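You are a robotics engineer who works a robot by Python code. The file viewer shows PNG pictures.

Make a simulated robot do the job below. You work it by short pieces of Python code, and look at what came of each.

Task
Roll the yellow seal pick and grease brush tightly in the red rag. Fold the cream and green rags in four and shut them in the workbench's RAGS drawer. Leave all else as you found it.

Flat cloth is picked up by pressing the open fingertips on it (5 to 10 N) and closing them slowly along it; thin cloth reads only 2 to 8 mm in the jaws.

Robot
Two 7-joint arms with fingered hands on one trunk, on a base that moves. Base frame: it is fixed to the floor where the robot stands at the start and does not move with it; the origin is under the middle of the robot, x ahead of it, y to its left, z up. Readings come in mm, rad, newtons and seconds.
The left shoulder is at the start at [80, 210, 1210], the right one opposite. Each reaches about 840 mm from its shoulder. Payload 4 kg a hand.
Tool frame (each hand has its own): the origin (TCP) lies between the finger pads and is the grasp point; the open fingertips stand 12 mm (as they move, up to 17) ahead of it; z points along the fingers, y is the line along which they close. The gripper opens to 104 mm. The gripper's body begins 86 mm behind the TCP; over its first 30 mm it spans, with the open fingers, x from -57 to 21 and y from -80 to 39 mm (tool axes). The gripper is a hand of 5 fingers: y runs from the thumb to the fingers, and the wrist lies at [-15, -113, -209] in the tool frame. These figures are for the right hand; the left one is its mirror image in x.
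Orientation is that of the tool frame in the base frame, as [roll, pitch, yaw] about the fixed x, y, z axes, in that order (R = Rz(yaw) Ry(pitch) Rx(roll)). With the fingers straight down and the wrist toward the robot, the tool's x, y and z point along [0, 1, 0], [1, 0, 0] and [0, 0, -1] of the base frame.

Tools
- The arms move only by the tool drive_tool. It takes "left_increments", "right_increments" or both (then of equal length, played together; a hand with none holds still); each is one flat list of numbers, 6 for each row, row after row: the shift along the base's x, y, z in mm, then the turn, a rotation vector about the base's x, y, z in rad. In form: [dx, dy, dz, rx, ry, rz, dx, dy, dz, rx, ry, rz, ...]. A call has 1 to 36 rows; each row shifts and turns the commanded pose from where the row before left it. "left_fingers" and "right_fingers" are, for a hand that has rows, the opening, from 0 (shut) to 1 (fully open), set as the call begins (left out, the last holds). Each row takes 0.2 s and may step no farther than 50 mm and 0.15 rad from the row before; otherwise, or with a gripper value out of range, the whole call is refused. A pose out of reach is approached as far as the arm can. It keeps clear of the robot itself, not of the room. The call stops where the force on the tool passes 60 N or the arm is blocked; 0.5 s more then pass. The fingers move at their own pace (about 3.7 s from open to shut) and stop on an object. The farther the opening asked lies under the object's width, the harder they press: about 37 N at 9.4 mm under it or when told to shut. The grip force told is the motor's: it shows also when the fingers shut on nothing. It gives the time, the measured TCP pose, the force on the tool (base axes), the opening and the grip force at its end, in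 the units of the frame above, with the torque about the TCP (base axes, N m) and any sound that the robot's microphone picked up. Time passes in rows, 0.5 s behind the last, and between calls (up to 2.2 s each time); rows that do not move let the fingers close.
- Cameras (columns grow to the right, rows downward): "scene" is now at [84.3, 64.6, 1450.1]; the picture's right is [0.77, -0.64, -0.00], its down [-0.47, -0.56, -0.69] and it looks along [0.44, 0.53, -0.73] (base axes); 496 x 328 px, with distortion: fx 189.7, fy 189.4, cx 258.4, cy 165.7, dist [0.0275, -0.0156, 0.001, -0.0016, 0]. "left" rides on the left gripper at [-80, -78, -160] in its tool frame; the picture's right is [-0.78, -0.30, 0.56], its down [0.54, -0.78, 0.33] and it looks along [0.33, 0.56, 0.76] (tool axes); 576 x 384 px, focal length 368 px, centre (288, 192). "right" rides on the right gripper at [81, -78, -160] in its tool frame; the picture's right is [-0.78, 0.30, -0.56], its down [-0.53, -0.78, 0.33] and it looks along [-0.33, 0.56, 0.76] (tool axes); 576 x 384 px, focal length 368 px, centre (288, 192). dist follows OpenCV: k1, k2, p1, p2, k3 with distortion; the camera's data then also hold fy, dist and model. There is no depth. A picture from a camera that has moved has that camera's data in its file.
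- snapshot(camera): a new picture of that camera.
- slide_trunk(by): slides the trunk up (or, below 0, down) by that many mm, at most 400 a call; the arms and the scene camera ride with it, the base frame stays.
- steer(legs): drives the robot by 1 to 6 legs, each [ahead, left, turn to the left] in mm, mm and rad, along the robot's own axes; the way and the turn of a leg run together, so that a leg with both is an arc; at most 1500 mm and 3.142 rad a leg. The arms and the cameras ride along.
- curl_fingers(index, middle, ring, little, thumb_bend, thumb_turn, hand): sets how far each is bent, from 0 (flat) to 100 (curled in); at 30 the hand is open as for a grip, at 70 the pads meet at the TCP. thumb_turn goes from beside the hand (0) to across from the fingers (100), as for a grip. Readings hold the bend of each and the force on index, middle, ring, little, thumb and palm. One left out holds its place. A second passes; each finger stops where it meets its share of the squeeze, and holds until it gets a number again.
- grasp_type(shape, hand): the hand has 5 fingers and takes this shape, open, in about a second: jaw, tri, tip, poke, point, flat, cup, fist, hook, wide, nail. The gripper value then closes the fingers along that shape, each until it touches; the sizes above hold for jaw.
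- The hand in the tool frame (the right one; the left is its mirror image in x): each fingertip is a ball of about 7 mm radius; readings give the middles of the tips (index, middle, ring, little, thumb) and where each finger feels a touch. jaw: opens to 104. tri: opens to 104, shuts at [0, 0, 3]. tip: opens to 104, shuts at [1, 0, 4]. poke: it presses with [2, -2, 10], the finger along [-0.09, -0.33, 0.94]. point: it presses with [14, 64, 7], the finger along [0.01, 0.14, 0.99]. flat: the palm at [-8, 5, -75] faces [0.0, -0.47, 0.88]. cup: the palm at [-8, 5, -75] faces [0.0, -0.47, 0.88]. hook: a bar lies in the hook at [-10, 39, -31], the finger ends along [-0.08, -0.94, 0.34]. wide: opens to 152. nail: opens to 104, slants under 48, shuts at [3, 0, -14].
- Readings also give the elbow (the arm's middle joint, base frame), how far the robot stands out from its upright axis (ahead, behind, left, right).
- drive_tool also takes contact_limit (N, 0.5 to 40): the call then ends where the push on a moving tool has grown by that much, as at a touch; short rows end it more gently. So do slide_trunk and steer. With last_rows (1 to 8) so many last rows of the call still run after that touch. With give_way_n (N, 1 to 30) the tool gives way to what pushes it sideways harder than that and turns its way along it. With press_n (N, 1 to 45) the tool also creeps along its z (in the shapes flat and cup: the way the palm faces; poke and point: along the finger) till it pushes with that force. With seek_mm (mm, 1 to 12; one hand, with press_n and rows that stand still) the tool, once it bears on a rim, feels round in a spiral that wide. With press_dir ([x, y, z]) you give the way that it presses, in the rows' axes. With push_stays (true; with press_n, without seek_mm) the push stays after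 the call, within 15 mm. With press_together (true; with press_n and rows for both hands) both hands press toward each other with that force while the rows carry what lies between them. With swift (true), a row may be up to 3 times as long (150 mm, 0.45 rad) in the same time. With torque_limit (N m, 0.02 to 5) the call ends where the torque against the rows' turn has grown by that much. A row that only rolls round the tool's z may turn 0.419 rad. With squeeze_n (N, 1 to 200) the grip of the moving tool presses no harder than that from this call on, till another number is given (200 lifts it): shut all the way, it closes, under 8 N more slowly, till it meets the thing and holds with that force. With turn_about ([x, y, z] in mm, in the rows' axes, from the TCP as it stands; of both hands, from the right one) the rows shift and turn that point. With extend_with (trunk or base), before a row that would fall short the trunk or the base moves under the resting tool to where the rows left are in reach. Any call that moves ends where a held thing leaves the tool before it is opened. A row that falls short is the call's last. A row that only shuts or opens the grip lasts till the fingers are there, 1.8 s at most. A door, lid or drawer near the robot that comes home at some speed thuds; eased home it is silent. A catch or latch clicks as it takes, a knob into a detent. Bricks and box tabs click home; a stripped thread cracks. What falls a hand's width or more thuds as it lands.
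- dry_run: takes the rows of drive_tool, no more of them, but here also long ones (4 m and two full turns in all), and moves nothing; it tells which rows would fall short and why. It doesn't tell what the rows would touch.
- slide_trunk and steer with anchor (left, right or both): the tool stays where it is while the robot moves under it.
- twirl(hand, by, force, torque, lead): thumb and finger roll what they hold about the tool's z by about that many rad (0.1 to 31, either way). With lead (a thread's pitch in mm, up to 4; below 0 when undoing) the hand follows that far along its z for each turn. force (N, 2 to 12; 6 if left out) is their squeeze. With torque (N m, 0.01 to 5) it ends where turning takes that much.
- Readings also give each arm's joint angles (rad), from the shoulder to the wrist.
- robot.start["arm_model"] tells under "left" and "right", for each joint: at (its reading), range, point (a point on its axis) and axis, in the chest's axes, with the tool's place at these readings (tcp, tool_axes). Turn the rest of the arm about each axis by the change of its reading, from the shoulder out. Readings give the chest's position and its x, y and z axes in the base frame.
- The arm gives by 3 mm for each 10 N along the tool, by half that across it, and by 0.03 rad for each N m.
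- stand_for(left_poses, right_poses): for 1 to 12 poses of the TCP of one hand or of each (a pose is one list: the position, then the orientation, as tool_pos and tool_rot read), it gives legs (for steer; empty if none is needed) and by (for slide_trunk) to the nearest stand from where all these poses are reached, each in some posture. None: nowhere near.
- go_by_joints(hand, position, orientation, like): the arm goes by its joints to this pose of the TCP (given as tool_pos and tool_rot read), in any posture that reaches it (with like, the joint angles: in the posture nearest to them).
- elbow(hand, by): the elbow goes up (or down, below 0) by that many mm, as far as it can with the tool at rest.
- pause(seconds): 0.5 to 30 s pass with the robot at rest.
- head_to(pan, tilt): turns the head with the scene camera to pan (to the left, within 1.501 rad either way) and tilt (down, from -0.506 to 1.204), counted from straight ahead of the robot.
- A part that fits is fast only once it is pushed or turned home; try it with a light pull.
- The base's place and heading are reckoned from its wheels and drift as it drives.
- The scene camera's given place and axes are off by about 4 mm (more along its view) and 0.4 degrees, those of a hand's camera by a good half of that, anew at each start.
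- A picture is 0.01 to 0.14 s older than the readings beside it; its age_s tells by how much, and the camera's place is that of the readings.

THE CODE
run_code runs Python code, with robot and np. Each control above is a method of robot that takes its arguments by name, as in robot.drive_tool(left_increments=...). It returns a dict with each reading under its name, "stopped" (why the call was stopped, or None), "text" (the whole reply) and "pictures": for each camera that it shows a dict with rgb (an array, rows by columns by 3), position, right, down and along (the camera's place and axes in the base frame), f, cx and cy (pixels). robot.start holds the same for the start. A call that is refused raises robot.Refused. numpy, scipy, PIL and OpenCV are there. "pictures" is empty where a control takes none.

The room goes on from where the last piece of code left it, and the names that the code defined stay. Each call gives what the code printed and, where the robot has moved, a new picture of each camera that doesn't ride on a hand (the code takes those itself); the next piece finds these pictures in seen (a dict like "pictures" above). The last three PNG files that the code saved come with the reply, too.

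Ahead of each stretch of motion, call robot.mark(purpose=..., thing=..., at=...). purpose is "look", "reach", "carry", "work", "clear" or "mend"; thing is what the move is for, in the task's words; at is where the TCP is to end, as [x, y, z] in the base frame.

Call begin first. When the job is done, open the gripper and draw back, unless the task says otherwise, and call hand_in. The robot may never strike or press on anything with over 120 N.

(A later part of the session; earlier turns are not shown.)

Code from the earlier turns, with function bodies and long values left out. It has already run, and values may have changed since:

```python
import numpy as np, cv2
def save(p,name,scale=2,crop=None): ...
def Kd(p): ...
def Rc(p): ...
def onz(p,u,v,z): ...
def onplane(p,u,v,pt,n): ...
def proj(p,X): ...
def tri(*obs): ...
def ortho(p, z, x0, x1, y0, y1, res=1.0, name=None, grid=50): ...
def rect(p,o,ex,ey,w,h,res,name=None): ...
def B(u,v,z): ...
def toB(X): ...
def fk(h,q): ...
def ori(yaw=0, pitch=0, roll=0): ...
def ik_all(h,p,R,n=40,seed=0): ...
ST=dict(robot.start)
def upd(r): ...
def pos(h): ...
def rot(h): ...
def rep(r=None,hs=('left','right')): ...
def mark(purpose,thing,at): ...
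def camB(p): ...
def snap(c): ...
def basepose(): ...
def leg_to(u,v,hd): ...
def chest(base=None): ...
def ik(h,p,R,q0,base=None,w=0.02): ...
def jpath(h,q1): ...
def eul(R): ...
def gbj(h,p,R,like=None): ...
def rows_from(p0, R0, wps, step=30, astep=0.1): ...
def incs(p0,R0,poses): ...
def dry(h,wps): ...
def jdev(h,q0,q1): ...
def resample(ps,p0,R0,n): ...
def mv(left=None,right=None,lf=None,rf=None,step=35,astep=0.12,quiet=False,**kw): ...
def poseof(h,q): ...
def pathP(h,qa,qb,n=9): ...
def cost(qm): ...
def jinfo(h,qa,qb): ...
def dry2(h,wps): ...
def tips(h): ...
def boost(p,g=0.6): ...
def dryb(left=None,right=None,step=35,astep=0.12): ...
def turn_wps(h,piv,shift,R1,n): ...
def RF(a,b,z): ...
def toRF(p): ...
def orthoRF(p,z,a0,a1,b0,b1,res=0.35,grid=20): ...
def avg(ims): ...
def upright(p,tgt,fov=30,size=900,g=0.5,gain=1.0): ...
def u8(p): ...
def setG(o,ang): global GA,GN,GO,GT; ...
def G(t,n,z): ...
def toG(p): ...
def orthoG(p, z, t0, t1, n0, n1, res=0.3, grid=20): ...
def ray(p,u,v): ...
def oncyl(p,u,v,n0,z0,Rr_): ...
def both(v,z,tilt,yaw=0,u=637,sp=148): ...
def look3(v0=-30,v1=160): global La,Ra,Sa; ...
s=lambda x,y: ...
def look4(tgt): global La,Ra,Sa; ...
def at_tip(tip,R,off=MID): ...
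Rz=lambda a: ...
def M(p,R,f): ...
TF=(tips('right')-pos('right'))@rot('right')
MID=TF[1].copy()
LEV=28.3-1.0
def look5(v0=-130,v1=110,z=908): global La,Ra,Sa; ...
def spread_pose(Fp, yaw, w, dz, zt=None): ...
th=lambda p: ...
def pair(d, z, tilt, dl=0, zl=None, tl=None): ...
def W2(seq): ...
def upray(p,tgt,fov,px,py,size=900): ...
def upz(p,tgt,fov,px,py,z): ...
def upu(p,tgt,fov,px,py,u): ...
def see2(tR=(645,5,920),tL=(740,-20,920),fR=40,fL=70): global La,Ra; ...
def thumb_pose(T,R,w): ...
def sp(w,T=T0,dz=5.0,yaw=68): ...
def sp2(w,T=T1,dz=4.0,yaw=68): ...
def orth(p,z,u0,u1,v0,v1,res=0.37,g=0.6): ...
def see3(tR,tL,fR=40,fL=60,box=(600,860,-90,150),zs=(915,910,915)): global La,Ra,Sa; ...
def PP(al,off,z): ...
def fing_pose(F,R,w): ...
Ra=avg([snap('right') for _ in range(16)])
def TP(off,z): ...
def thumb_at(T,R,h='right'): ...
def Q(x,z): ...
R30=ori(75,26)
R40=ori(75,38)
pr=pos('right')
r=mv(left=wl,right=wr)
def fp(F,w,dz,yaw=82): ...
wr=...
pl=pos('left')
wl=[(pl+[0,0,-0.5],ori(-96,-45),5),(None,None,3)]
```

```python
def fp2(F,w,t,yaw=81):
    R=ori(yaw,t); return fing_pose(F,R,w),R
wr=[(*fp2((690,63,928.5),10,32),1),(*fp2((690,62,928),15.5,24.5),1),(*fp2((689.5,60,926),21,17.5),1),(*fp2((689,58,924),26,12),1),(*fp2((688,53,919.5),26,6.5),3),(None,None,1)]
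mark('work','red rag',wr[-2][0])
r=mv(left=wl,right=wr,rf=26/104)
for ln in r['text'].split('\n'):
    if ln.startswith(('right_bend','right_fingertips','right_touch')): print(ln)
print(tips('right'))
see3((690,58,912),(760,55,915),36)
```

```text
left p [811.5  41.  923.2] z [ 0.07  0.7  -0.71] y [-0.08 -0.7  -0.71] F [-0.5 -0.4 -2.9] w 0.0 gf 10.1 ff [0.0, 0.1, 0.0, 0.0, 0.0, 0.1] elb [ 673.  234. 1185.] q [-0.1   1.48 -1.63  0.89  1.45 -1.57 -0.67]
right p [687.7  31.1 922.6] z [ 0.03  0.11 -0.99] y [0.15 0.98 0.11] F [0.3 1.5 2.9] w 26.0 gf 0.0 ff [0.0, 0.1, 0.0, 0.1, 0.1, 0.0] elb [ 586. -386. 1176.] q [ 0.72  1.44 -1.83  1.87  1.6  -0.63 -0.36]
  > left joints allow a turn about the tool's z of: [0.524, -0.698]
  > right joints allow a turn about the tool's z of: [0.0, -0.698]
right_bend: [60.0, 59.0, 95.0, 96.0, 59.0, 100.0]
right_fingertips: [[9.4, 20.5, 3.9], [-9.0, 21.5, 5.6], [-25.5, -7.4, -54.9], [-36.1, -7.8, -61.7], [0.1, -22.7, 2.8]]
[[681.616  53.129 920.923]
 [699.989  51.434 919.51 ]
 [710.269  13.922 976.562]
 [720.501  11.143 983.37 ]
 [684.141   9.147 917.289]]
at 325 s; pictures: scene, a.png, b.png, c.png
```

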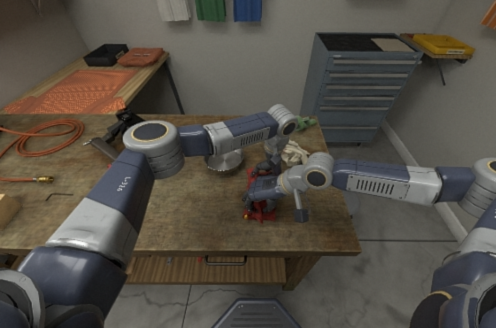

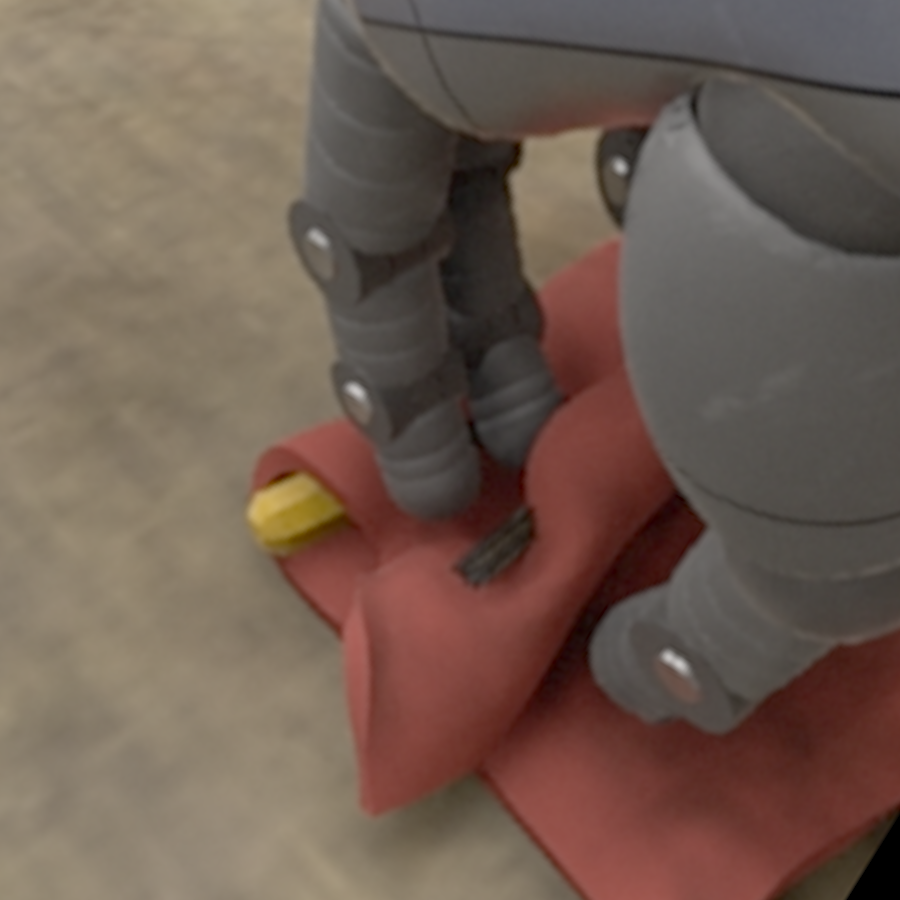

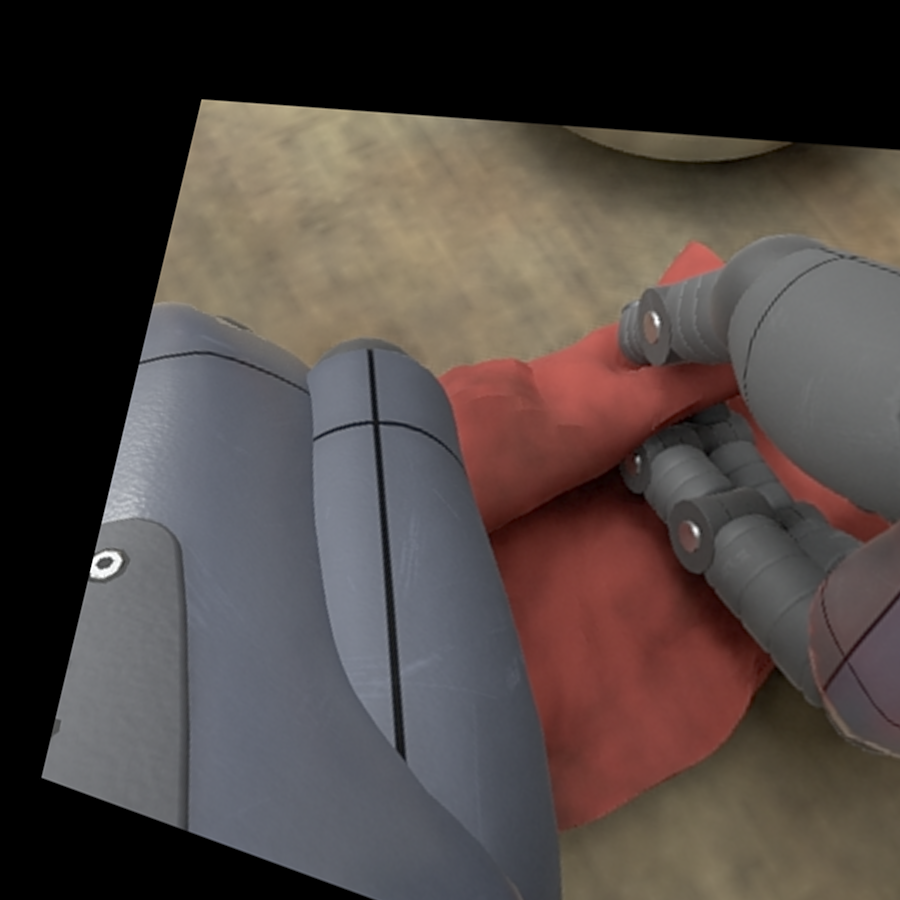

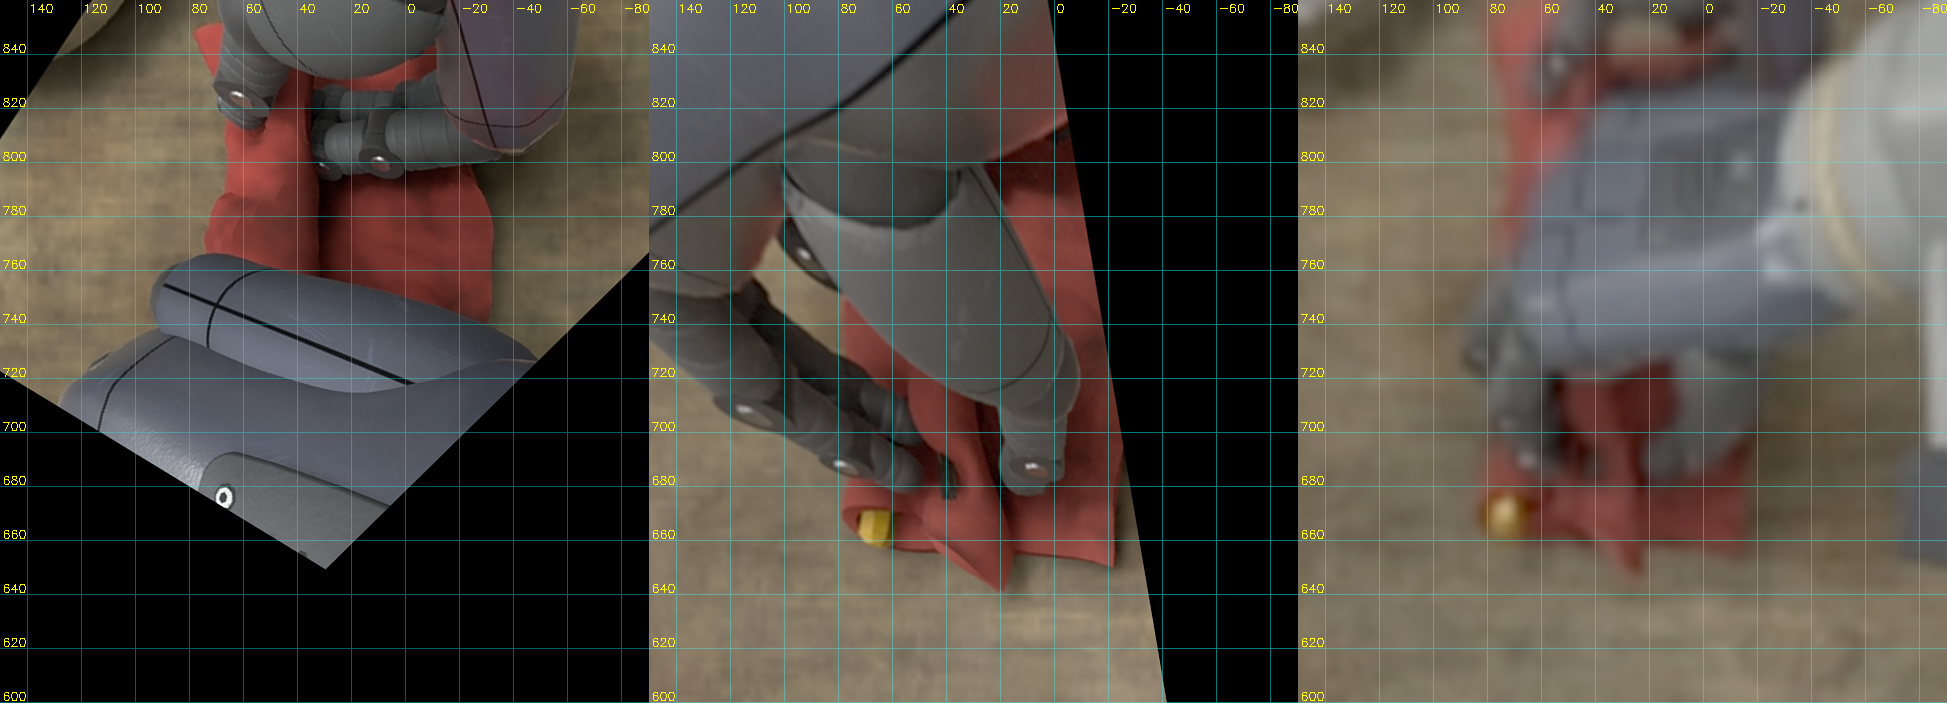

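```python
def two(Fv,Fz,Tv,Tz,u=690,yaw=81):
    sp_=np.hypot(Fv-Tv,Fz-Tz); t=np.degrees(np.arctan2(Fz-Tz+1.0,Fv-Tv)); R=ori(yaw,t)
    return fing_pose((u+0.156*(Fv-52),Fv,Fz),R,sp_-16),R
wr=[(*two(53,923,11,914),2),(*two(60,925,22,914),2),(*two(70,925.5,40,913.8),2),(*two(80,925.5,55,913.8),3),(None,None,1)]
for w in wr[:-1]: print(w[0])
pl=pos('left')
wl=[(pl,ori(-102,-45),9),(None,None,1)]
dryb(left=wl,right=wr)
mark('work','red rag',wr[-2][0])
r=mv(left=wl,right=wr,rf=12.5/104)
print(tips('right'))
see3((690,65,912),(760,55,915),36)
```

```text
[686.743  31.449 921.917]
[688.109  40.181 922.858]
[690.245  53.816 922.907]
[692.16   66.058 922.816]
10 ['every row is in reach']
left p [812.4  41.5 922.4] z [ 0.15  0.69 -0.71] y [-0.14 -0.69 -0.71] F [4.  1.8 1.1] w 0.0 gf 4.2 ff [0.1, 0.0, 0.1, 0.0, 0.2, 0.0] elb [ 673.  239. 1185.] q [-0.09  1.48 -1.64  0.94  1.43 -1.56 -0.74]
right p [691.8  66.1 922.5] z [ 0.07  0.45 -0.89] y [0.15 0.88 0.45] F [-1.8 -0.2  1.2] w 15.6 gf 7.0 ff [0.0, 0.0, 0.0, 0.0, 0.0, 0.0] elb [ 530. -393. 1075.] q [ 0.88  1.08 -1.81  1.81  1.79 -0.52 -0.86]
  > left joints allow a turn about the tool's z of: [0.698, -1.047]
  > right joints allow a turn about the tool's z of: [0.175, -0.873]
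[[686.406  79.736 924.454]
 [702.174  76.364 925.426]
 [711.407  28.297 978.048]
 [723.042  23.094 982.159]
 [689.366  56.19  915.11 ]]
at 328 s; pictures: scene, a.png, b.png, c.png
```

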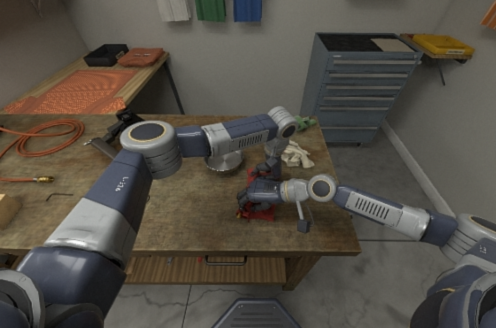

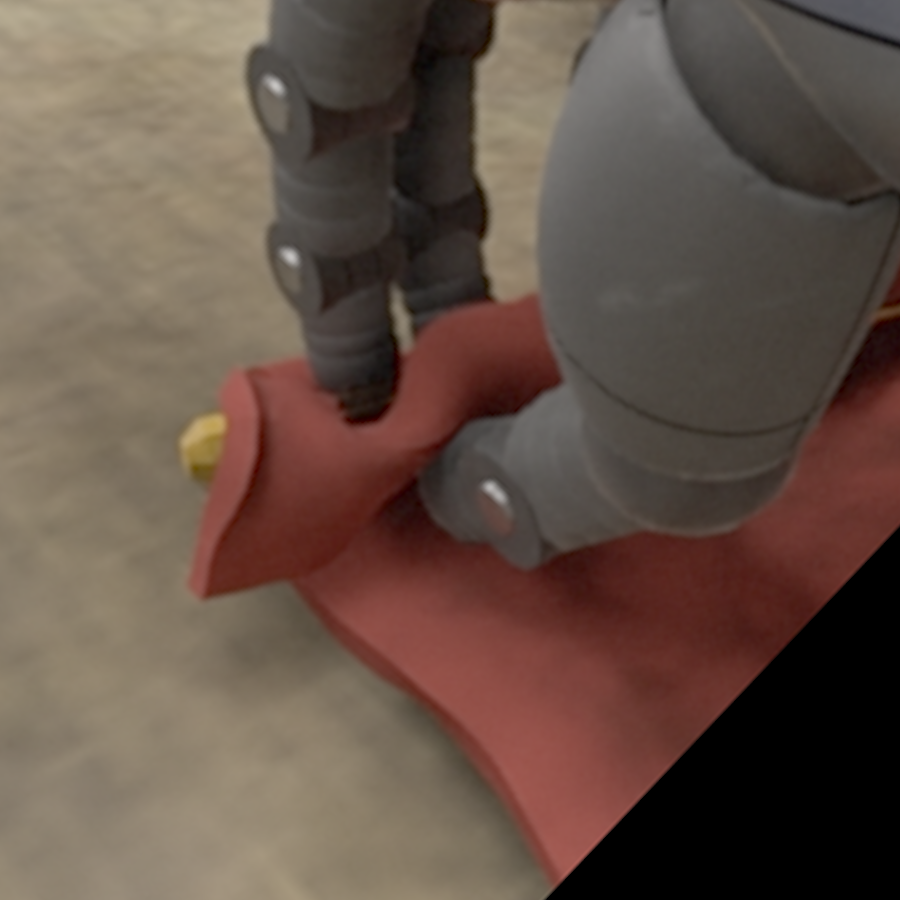

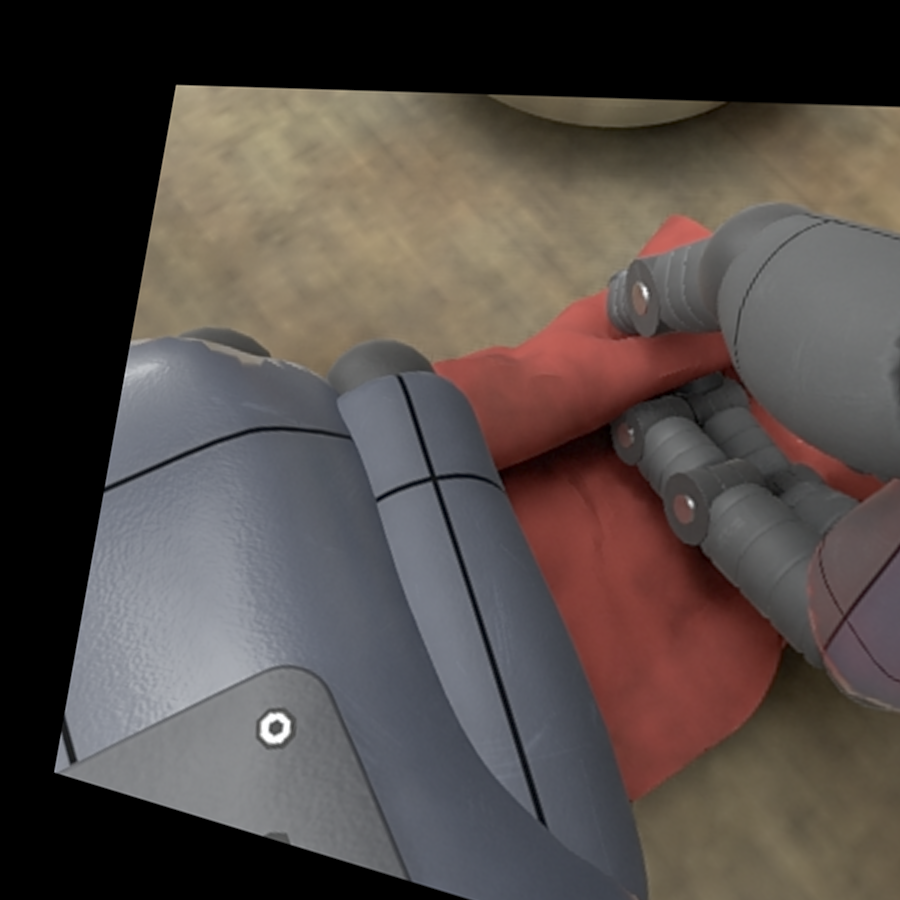

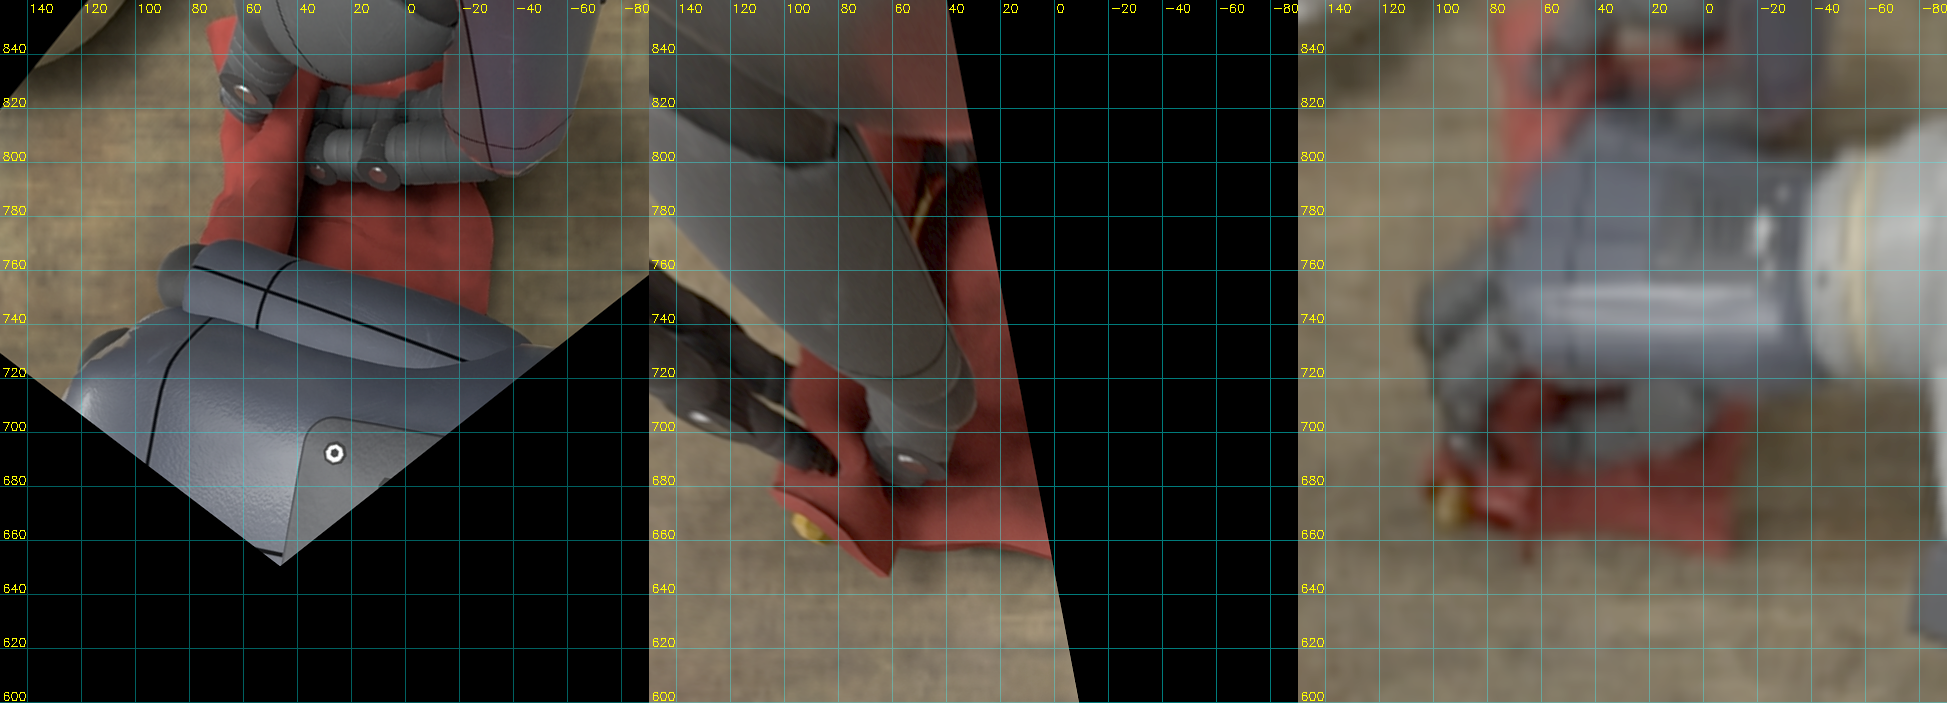

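```python
print(TF,MID,LEV)
Rf=ori(79,LEV)
for nme,o in zip('imrlt',np.array(TF)): print(nme,np.round(Rf@(o-MID),1))
print('palm',np.round(Rf@(np.array([-8,5,-75])-MID),1),'tcp',np.round(Rf@(-MID),1),'cam',np.round(Rf@(np.array([81,-78,-160])-MID),1),'wrist',np.round(Rf@(np.array([-15,-113,-209])-MID),1))
print(ST['left_fingertips'],ST['left_bend'],ST.get('left_touch'))
```

```text
[[ 10.8  95.9 -24.4]
 [-11.2 105.7 -19.4]
 [-31.8  98.5 -24.1]
 [-55.8  76.7 -37.5]
 [ 41.7  57.4 -46.8]] [-11.2 105.7 -19.4] 27.3
i [-23.7  -6.6  -0.1]
m [0. 0. 0.]
r [ 18.6 -12.3   0.9]
l [ 37.3 -42.    2.8]
t [-62.5 -44.4   2.2]
palm [ -25.1 -112.3    3.2] tcp [-27.2 -81.3 -65.7] cam [-134.  -205.9   40.7] wrist [ -49.9 -276.9   68.2]
[[-8.3, 4.3, 4.3], [8.3, 2.6, 4.5], [24.9, -3.6, -64.9], [36.8, -4.8, -69.8], [0.3, -13.8, 3.8]] [70.0, 71.0, 100.0, 100.0, 69.0, 100.0] [[-10.4, 9.5, 9.3], None, None, None, None]
at 328 s; pictures: none, as the robot has not moved
```

```python
p0=pos('right')
wr=[(p0+[-0.5,-4,4],ori(81,22),2),(p0+[-1,-8,14],ori(80,22),2),(p0+[6,-10,40],ori(79,LEV),3)]
dry('right',wr)
mark('clear','red rag',wr[-1][0])
r=mv(right=wr,rf=34/104)
r=upd(robot.grasp_type(shape='flat',hand='right'))
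print(tips('right'))
see3((700,65,912),(760,55,915),50)
```

```text
7 every row is in reach
right fingertips at the last pose, as now bent (base frame): [[613.0, 330.0, 964.0], [629.0, 333.0, 965.0], [654.0, 292.0, 1018.0], [667.0, 290.0, 1022.0], [625.0, 308.0, 955.0]]
right p [698.2  55.8 962.8] z [ 0.09  0.45 -0.89] y [0.17 0.87 0.46] F [-0.6  1.  -2.2] w 35.2 gf 0.1 ff [0.1, 0.1, 0.1, 0.0, 0.1, 0.0] elb [ 533. -406. 1101.] q [ 0.9   1.18 -1.74  1.88  1.8  -0.53 -0.75]
  > right joints allow a turn about the tool's z of: [0.175, -0.873]
[[ 701.46   131.34  1025.169]
 [ 722.918  135.339 1019.937]
 [ 742.391  121.513 1017.523]
 [ 761.062   89.579 1015.43 ]
 [ 658.807   91.814 1026.682]]
at 333 s; pictures: scene, a.png, b.png, c.png
```

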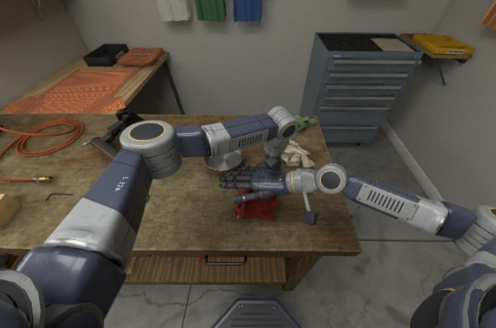

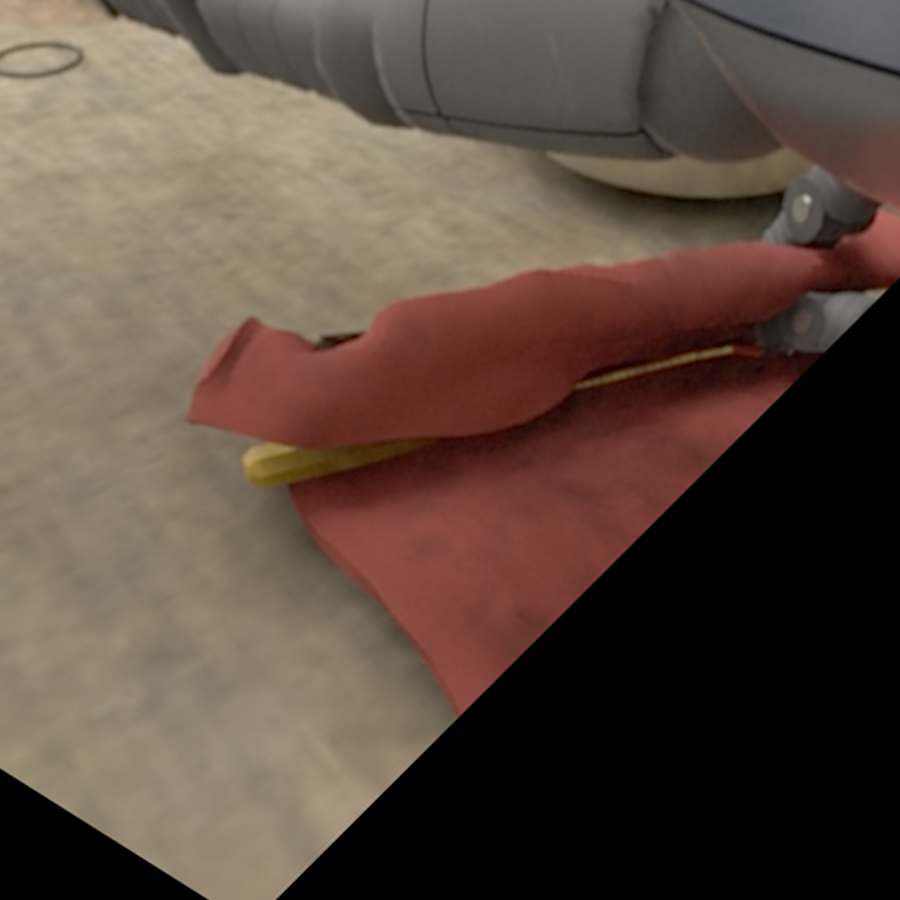

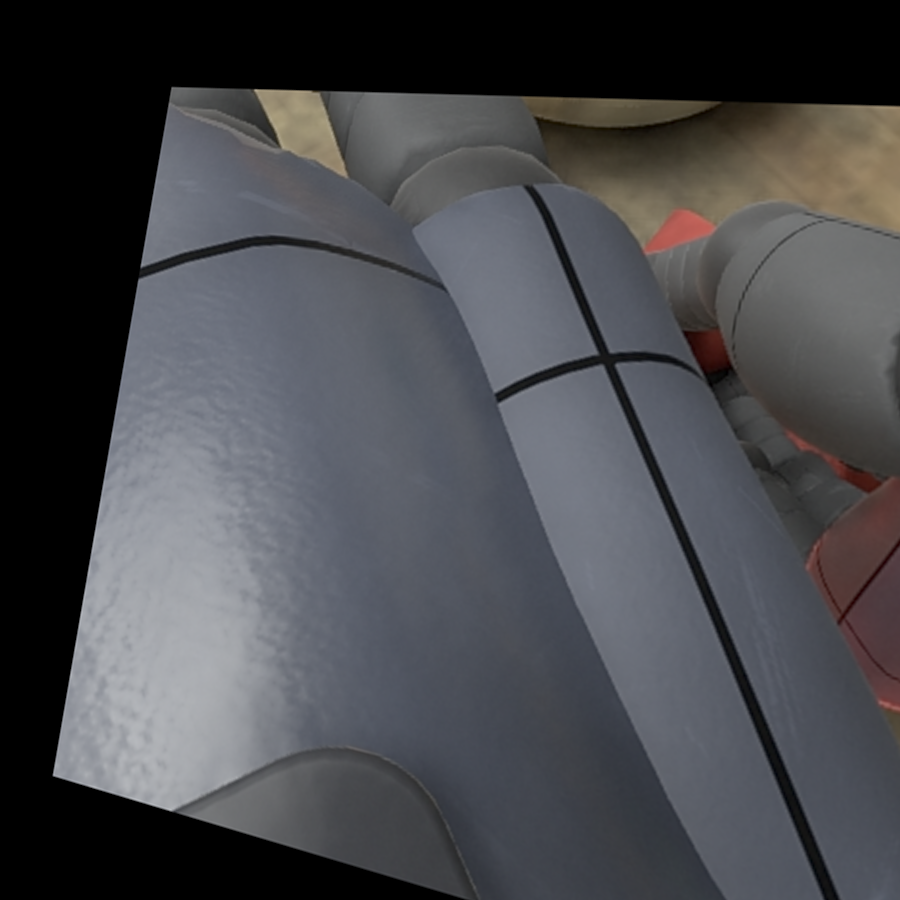

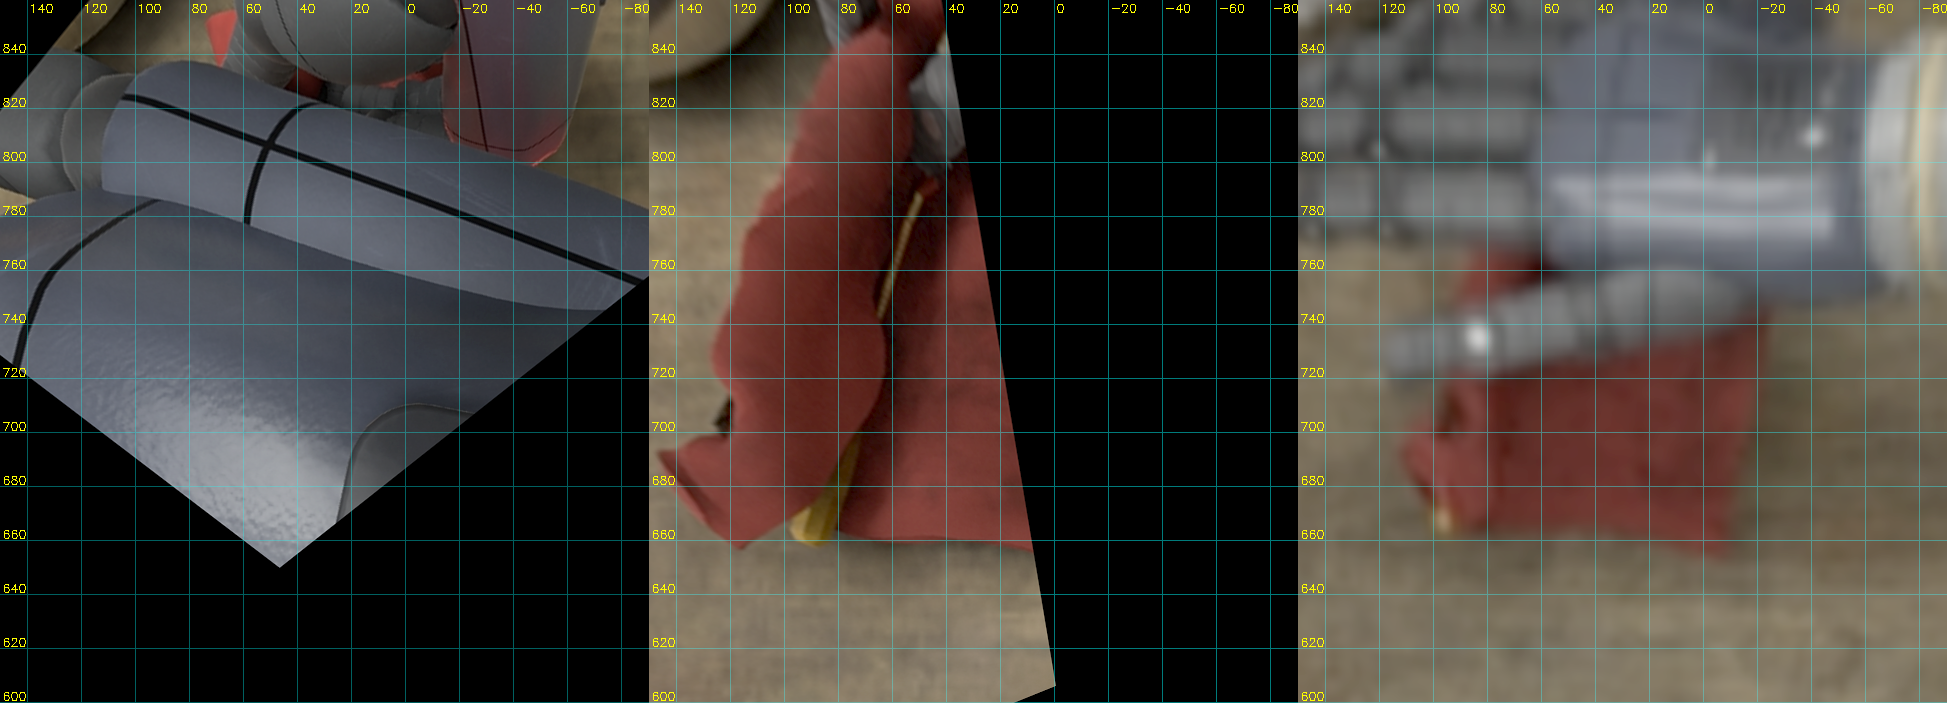

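```python
def on_plane(p,tgt,fov,px,py,P0,nrm):
    o,w=upray(p,tgt,fov,px,py); return o+w*((np.array(P0,float)-o)@nrm)/(w@nrm)
ncore=np.array([0.24,0.97,0])
for px,py in((250,320),(340,340),(400,302),(540,270),(640,262),(740,243)): print('top',on_plane(Ra,(700,65,912),50,px,py,(725,74,0),ncore))
for px,py in((192,420),(300,445),(400,440),(490,433),(560,402),(585,370)): print('edge',on_plane(Ra,(700,65,912),50,px,py,(725,60,0),ncore))
Rf=ori(77,LEV); nf=np.array([np.cos(np.radians(77)),np.sin(np.radians(77)),0])
M0=np.array([722,73,0])+74*nf
wr=[(at_tip(M0+4*nf+[0,0,965],Rf),Rf,3),(at_tip(M0+[0,0,936],Rf),Rf,4),(None,None,1)]
dry('right',wr)
```

```text
top [665.22   88.791 951.857]
top [683.894  84.171 940.846]
top [698.293  80.608 946.796]
top [733.297  71.947 945.7  ]
top [761.452  64.981 940.443]
top [792.045  57.412 938.088]
edge [644.818  79.839 941.073]
edge [665.518  74.717 926.146]
edge [688.435  69.047 918.728]
edge [711.452  63.352 912.097]
edge [730.364  58.673 915.149]
edge [736.549  57.142 923.107]
8 every row is in reach
right fingertips at the last pose, as now bent (base frame): [[606.0, 406.0, 943.0], [625.0, 418.0, 937.0], [649.0, 411.0, 935.0], [677.0, 387.0, 933.0], [580.0, 354.0, 944.0]]
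at 333 s; pictures: scene
```

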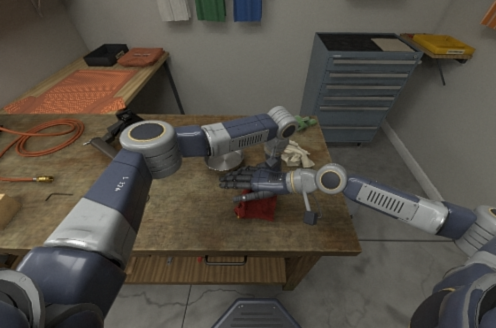

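```python
see3((720,60,925),(740,60,925))
print(pos('left'),pos('right'))
print(tips('right'))
import inspect
```

```text
[811.592  41.583 922.8  ] [698.207  56.076 962.1  ]
[[ 701.46   131.34  1025.169]
 [ 722.918  135.339 1019.937]
 [ 742.391  121.513 1017.523]
 [ 761.062   89.579 1015.43 ]
 [ 658.807   91.814 1026.682]]
at 333 s; pictures: a.png, b.png, c.png
```

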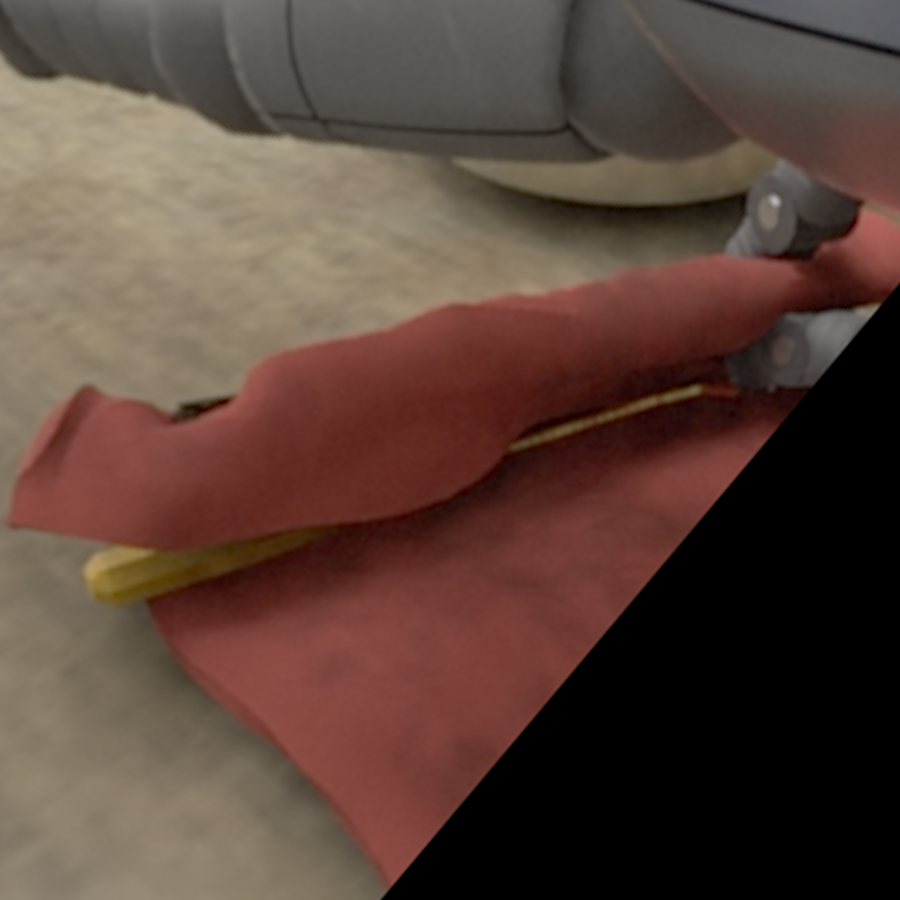

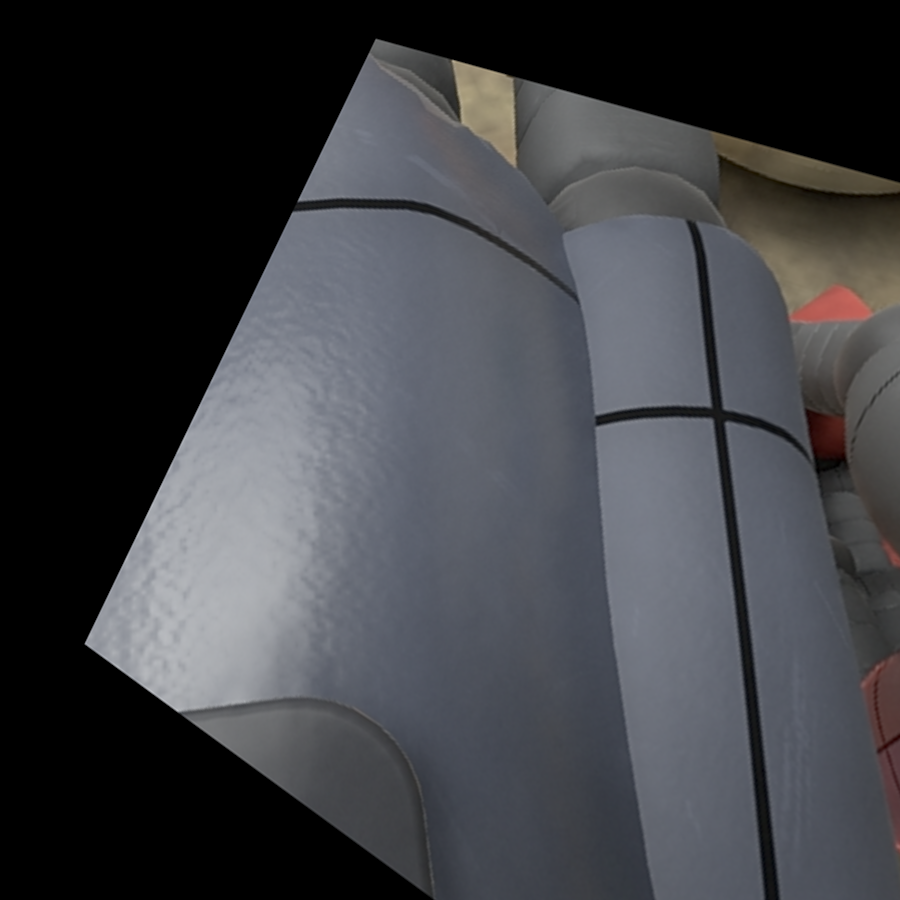

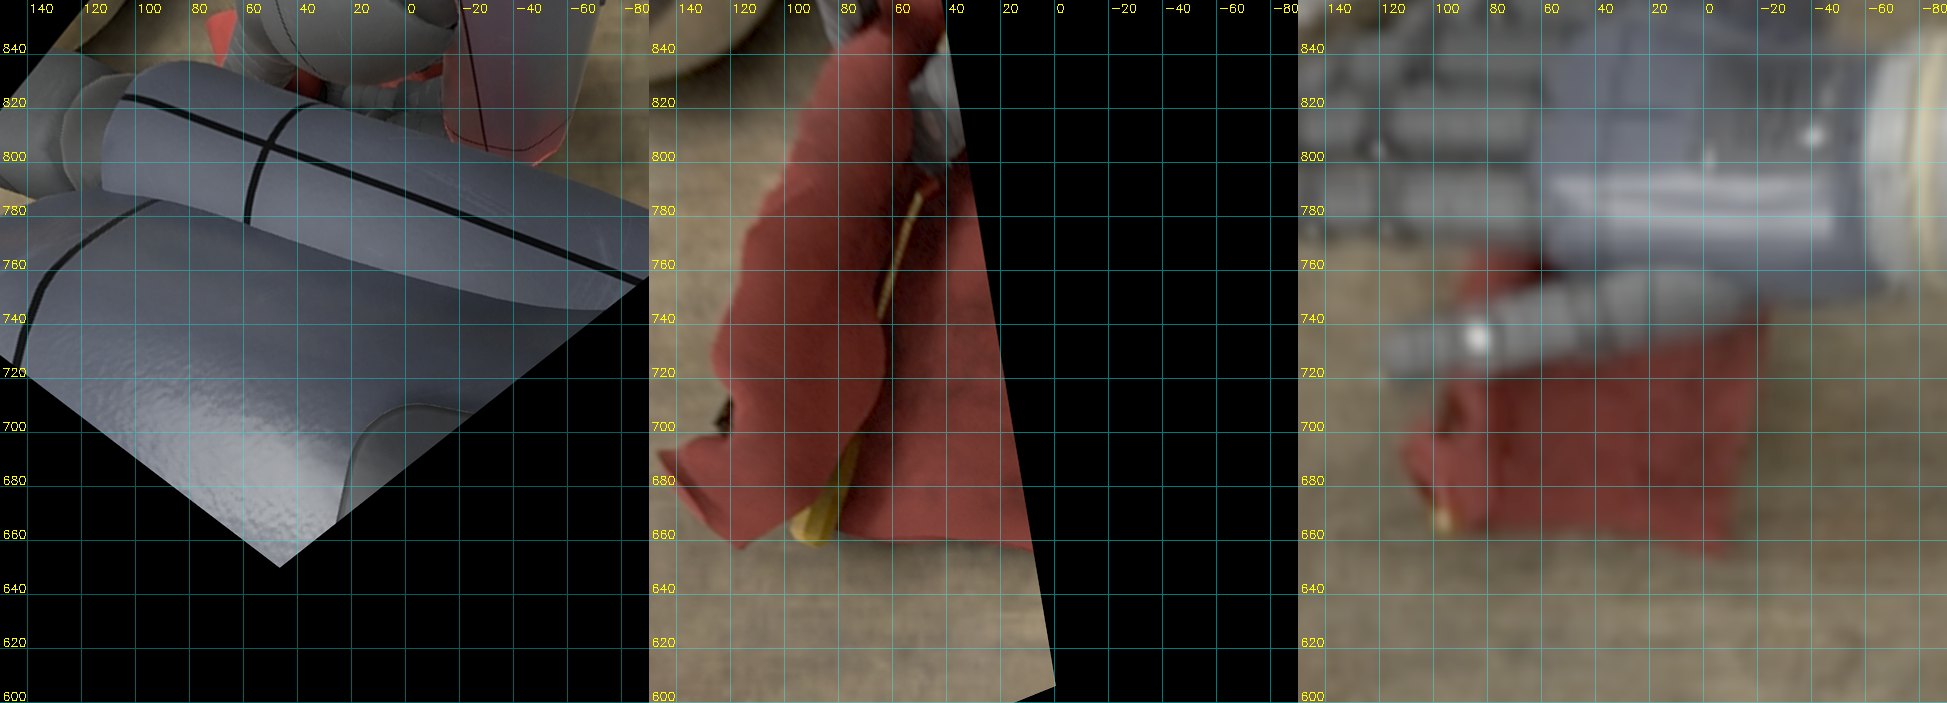

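```python
mark('work','red rag with pick and brush',at_tip(M0+[0,0,936],Rf))
r=mv(right=wr,contact_limit=10)
print(tips('right'))
print({k:v for k,v in r.items() if 'right' in k and ('force' in k or 'touch' in k)})
see3((700,70,925),(780,50,925))
```

```text
right p [708.8  67.9 878.9] z [ 0.09  0.45 -0.89] y [0.2  0.87 0.46] F [-1.8  1.4  2.1] w 96.0 gf 0.0 ff [0.1, 0.0, 0.0, 0.0, 0.1, 0.0] elb [ 518. -379. 1045.] q [ 0.88  0.96 -1.84  1.7   1.77 -0.48 -0.96]
  > right joints allow a turn about the tool's z of: [0.0, -0.873]
[[716.042 141.986 945.008]
 [738.188 148.742 945.264]
 [757.223 135.023 944.973]
 [774.292 104.044 944.979]
 [675.317 104.792 946.865]]
{'right_contact_force': [-2.2, 0.6, 2.1], 'right_finger_force': 0.0, 'right_finger forces': [0.1, 0.0, 0.0, 0.0, 0.1, 0.0]}
at 337 s; pictures: scene, a.png, b.png, c.png
```

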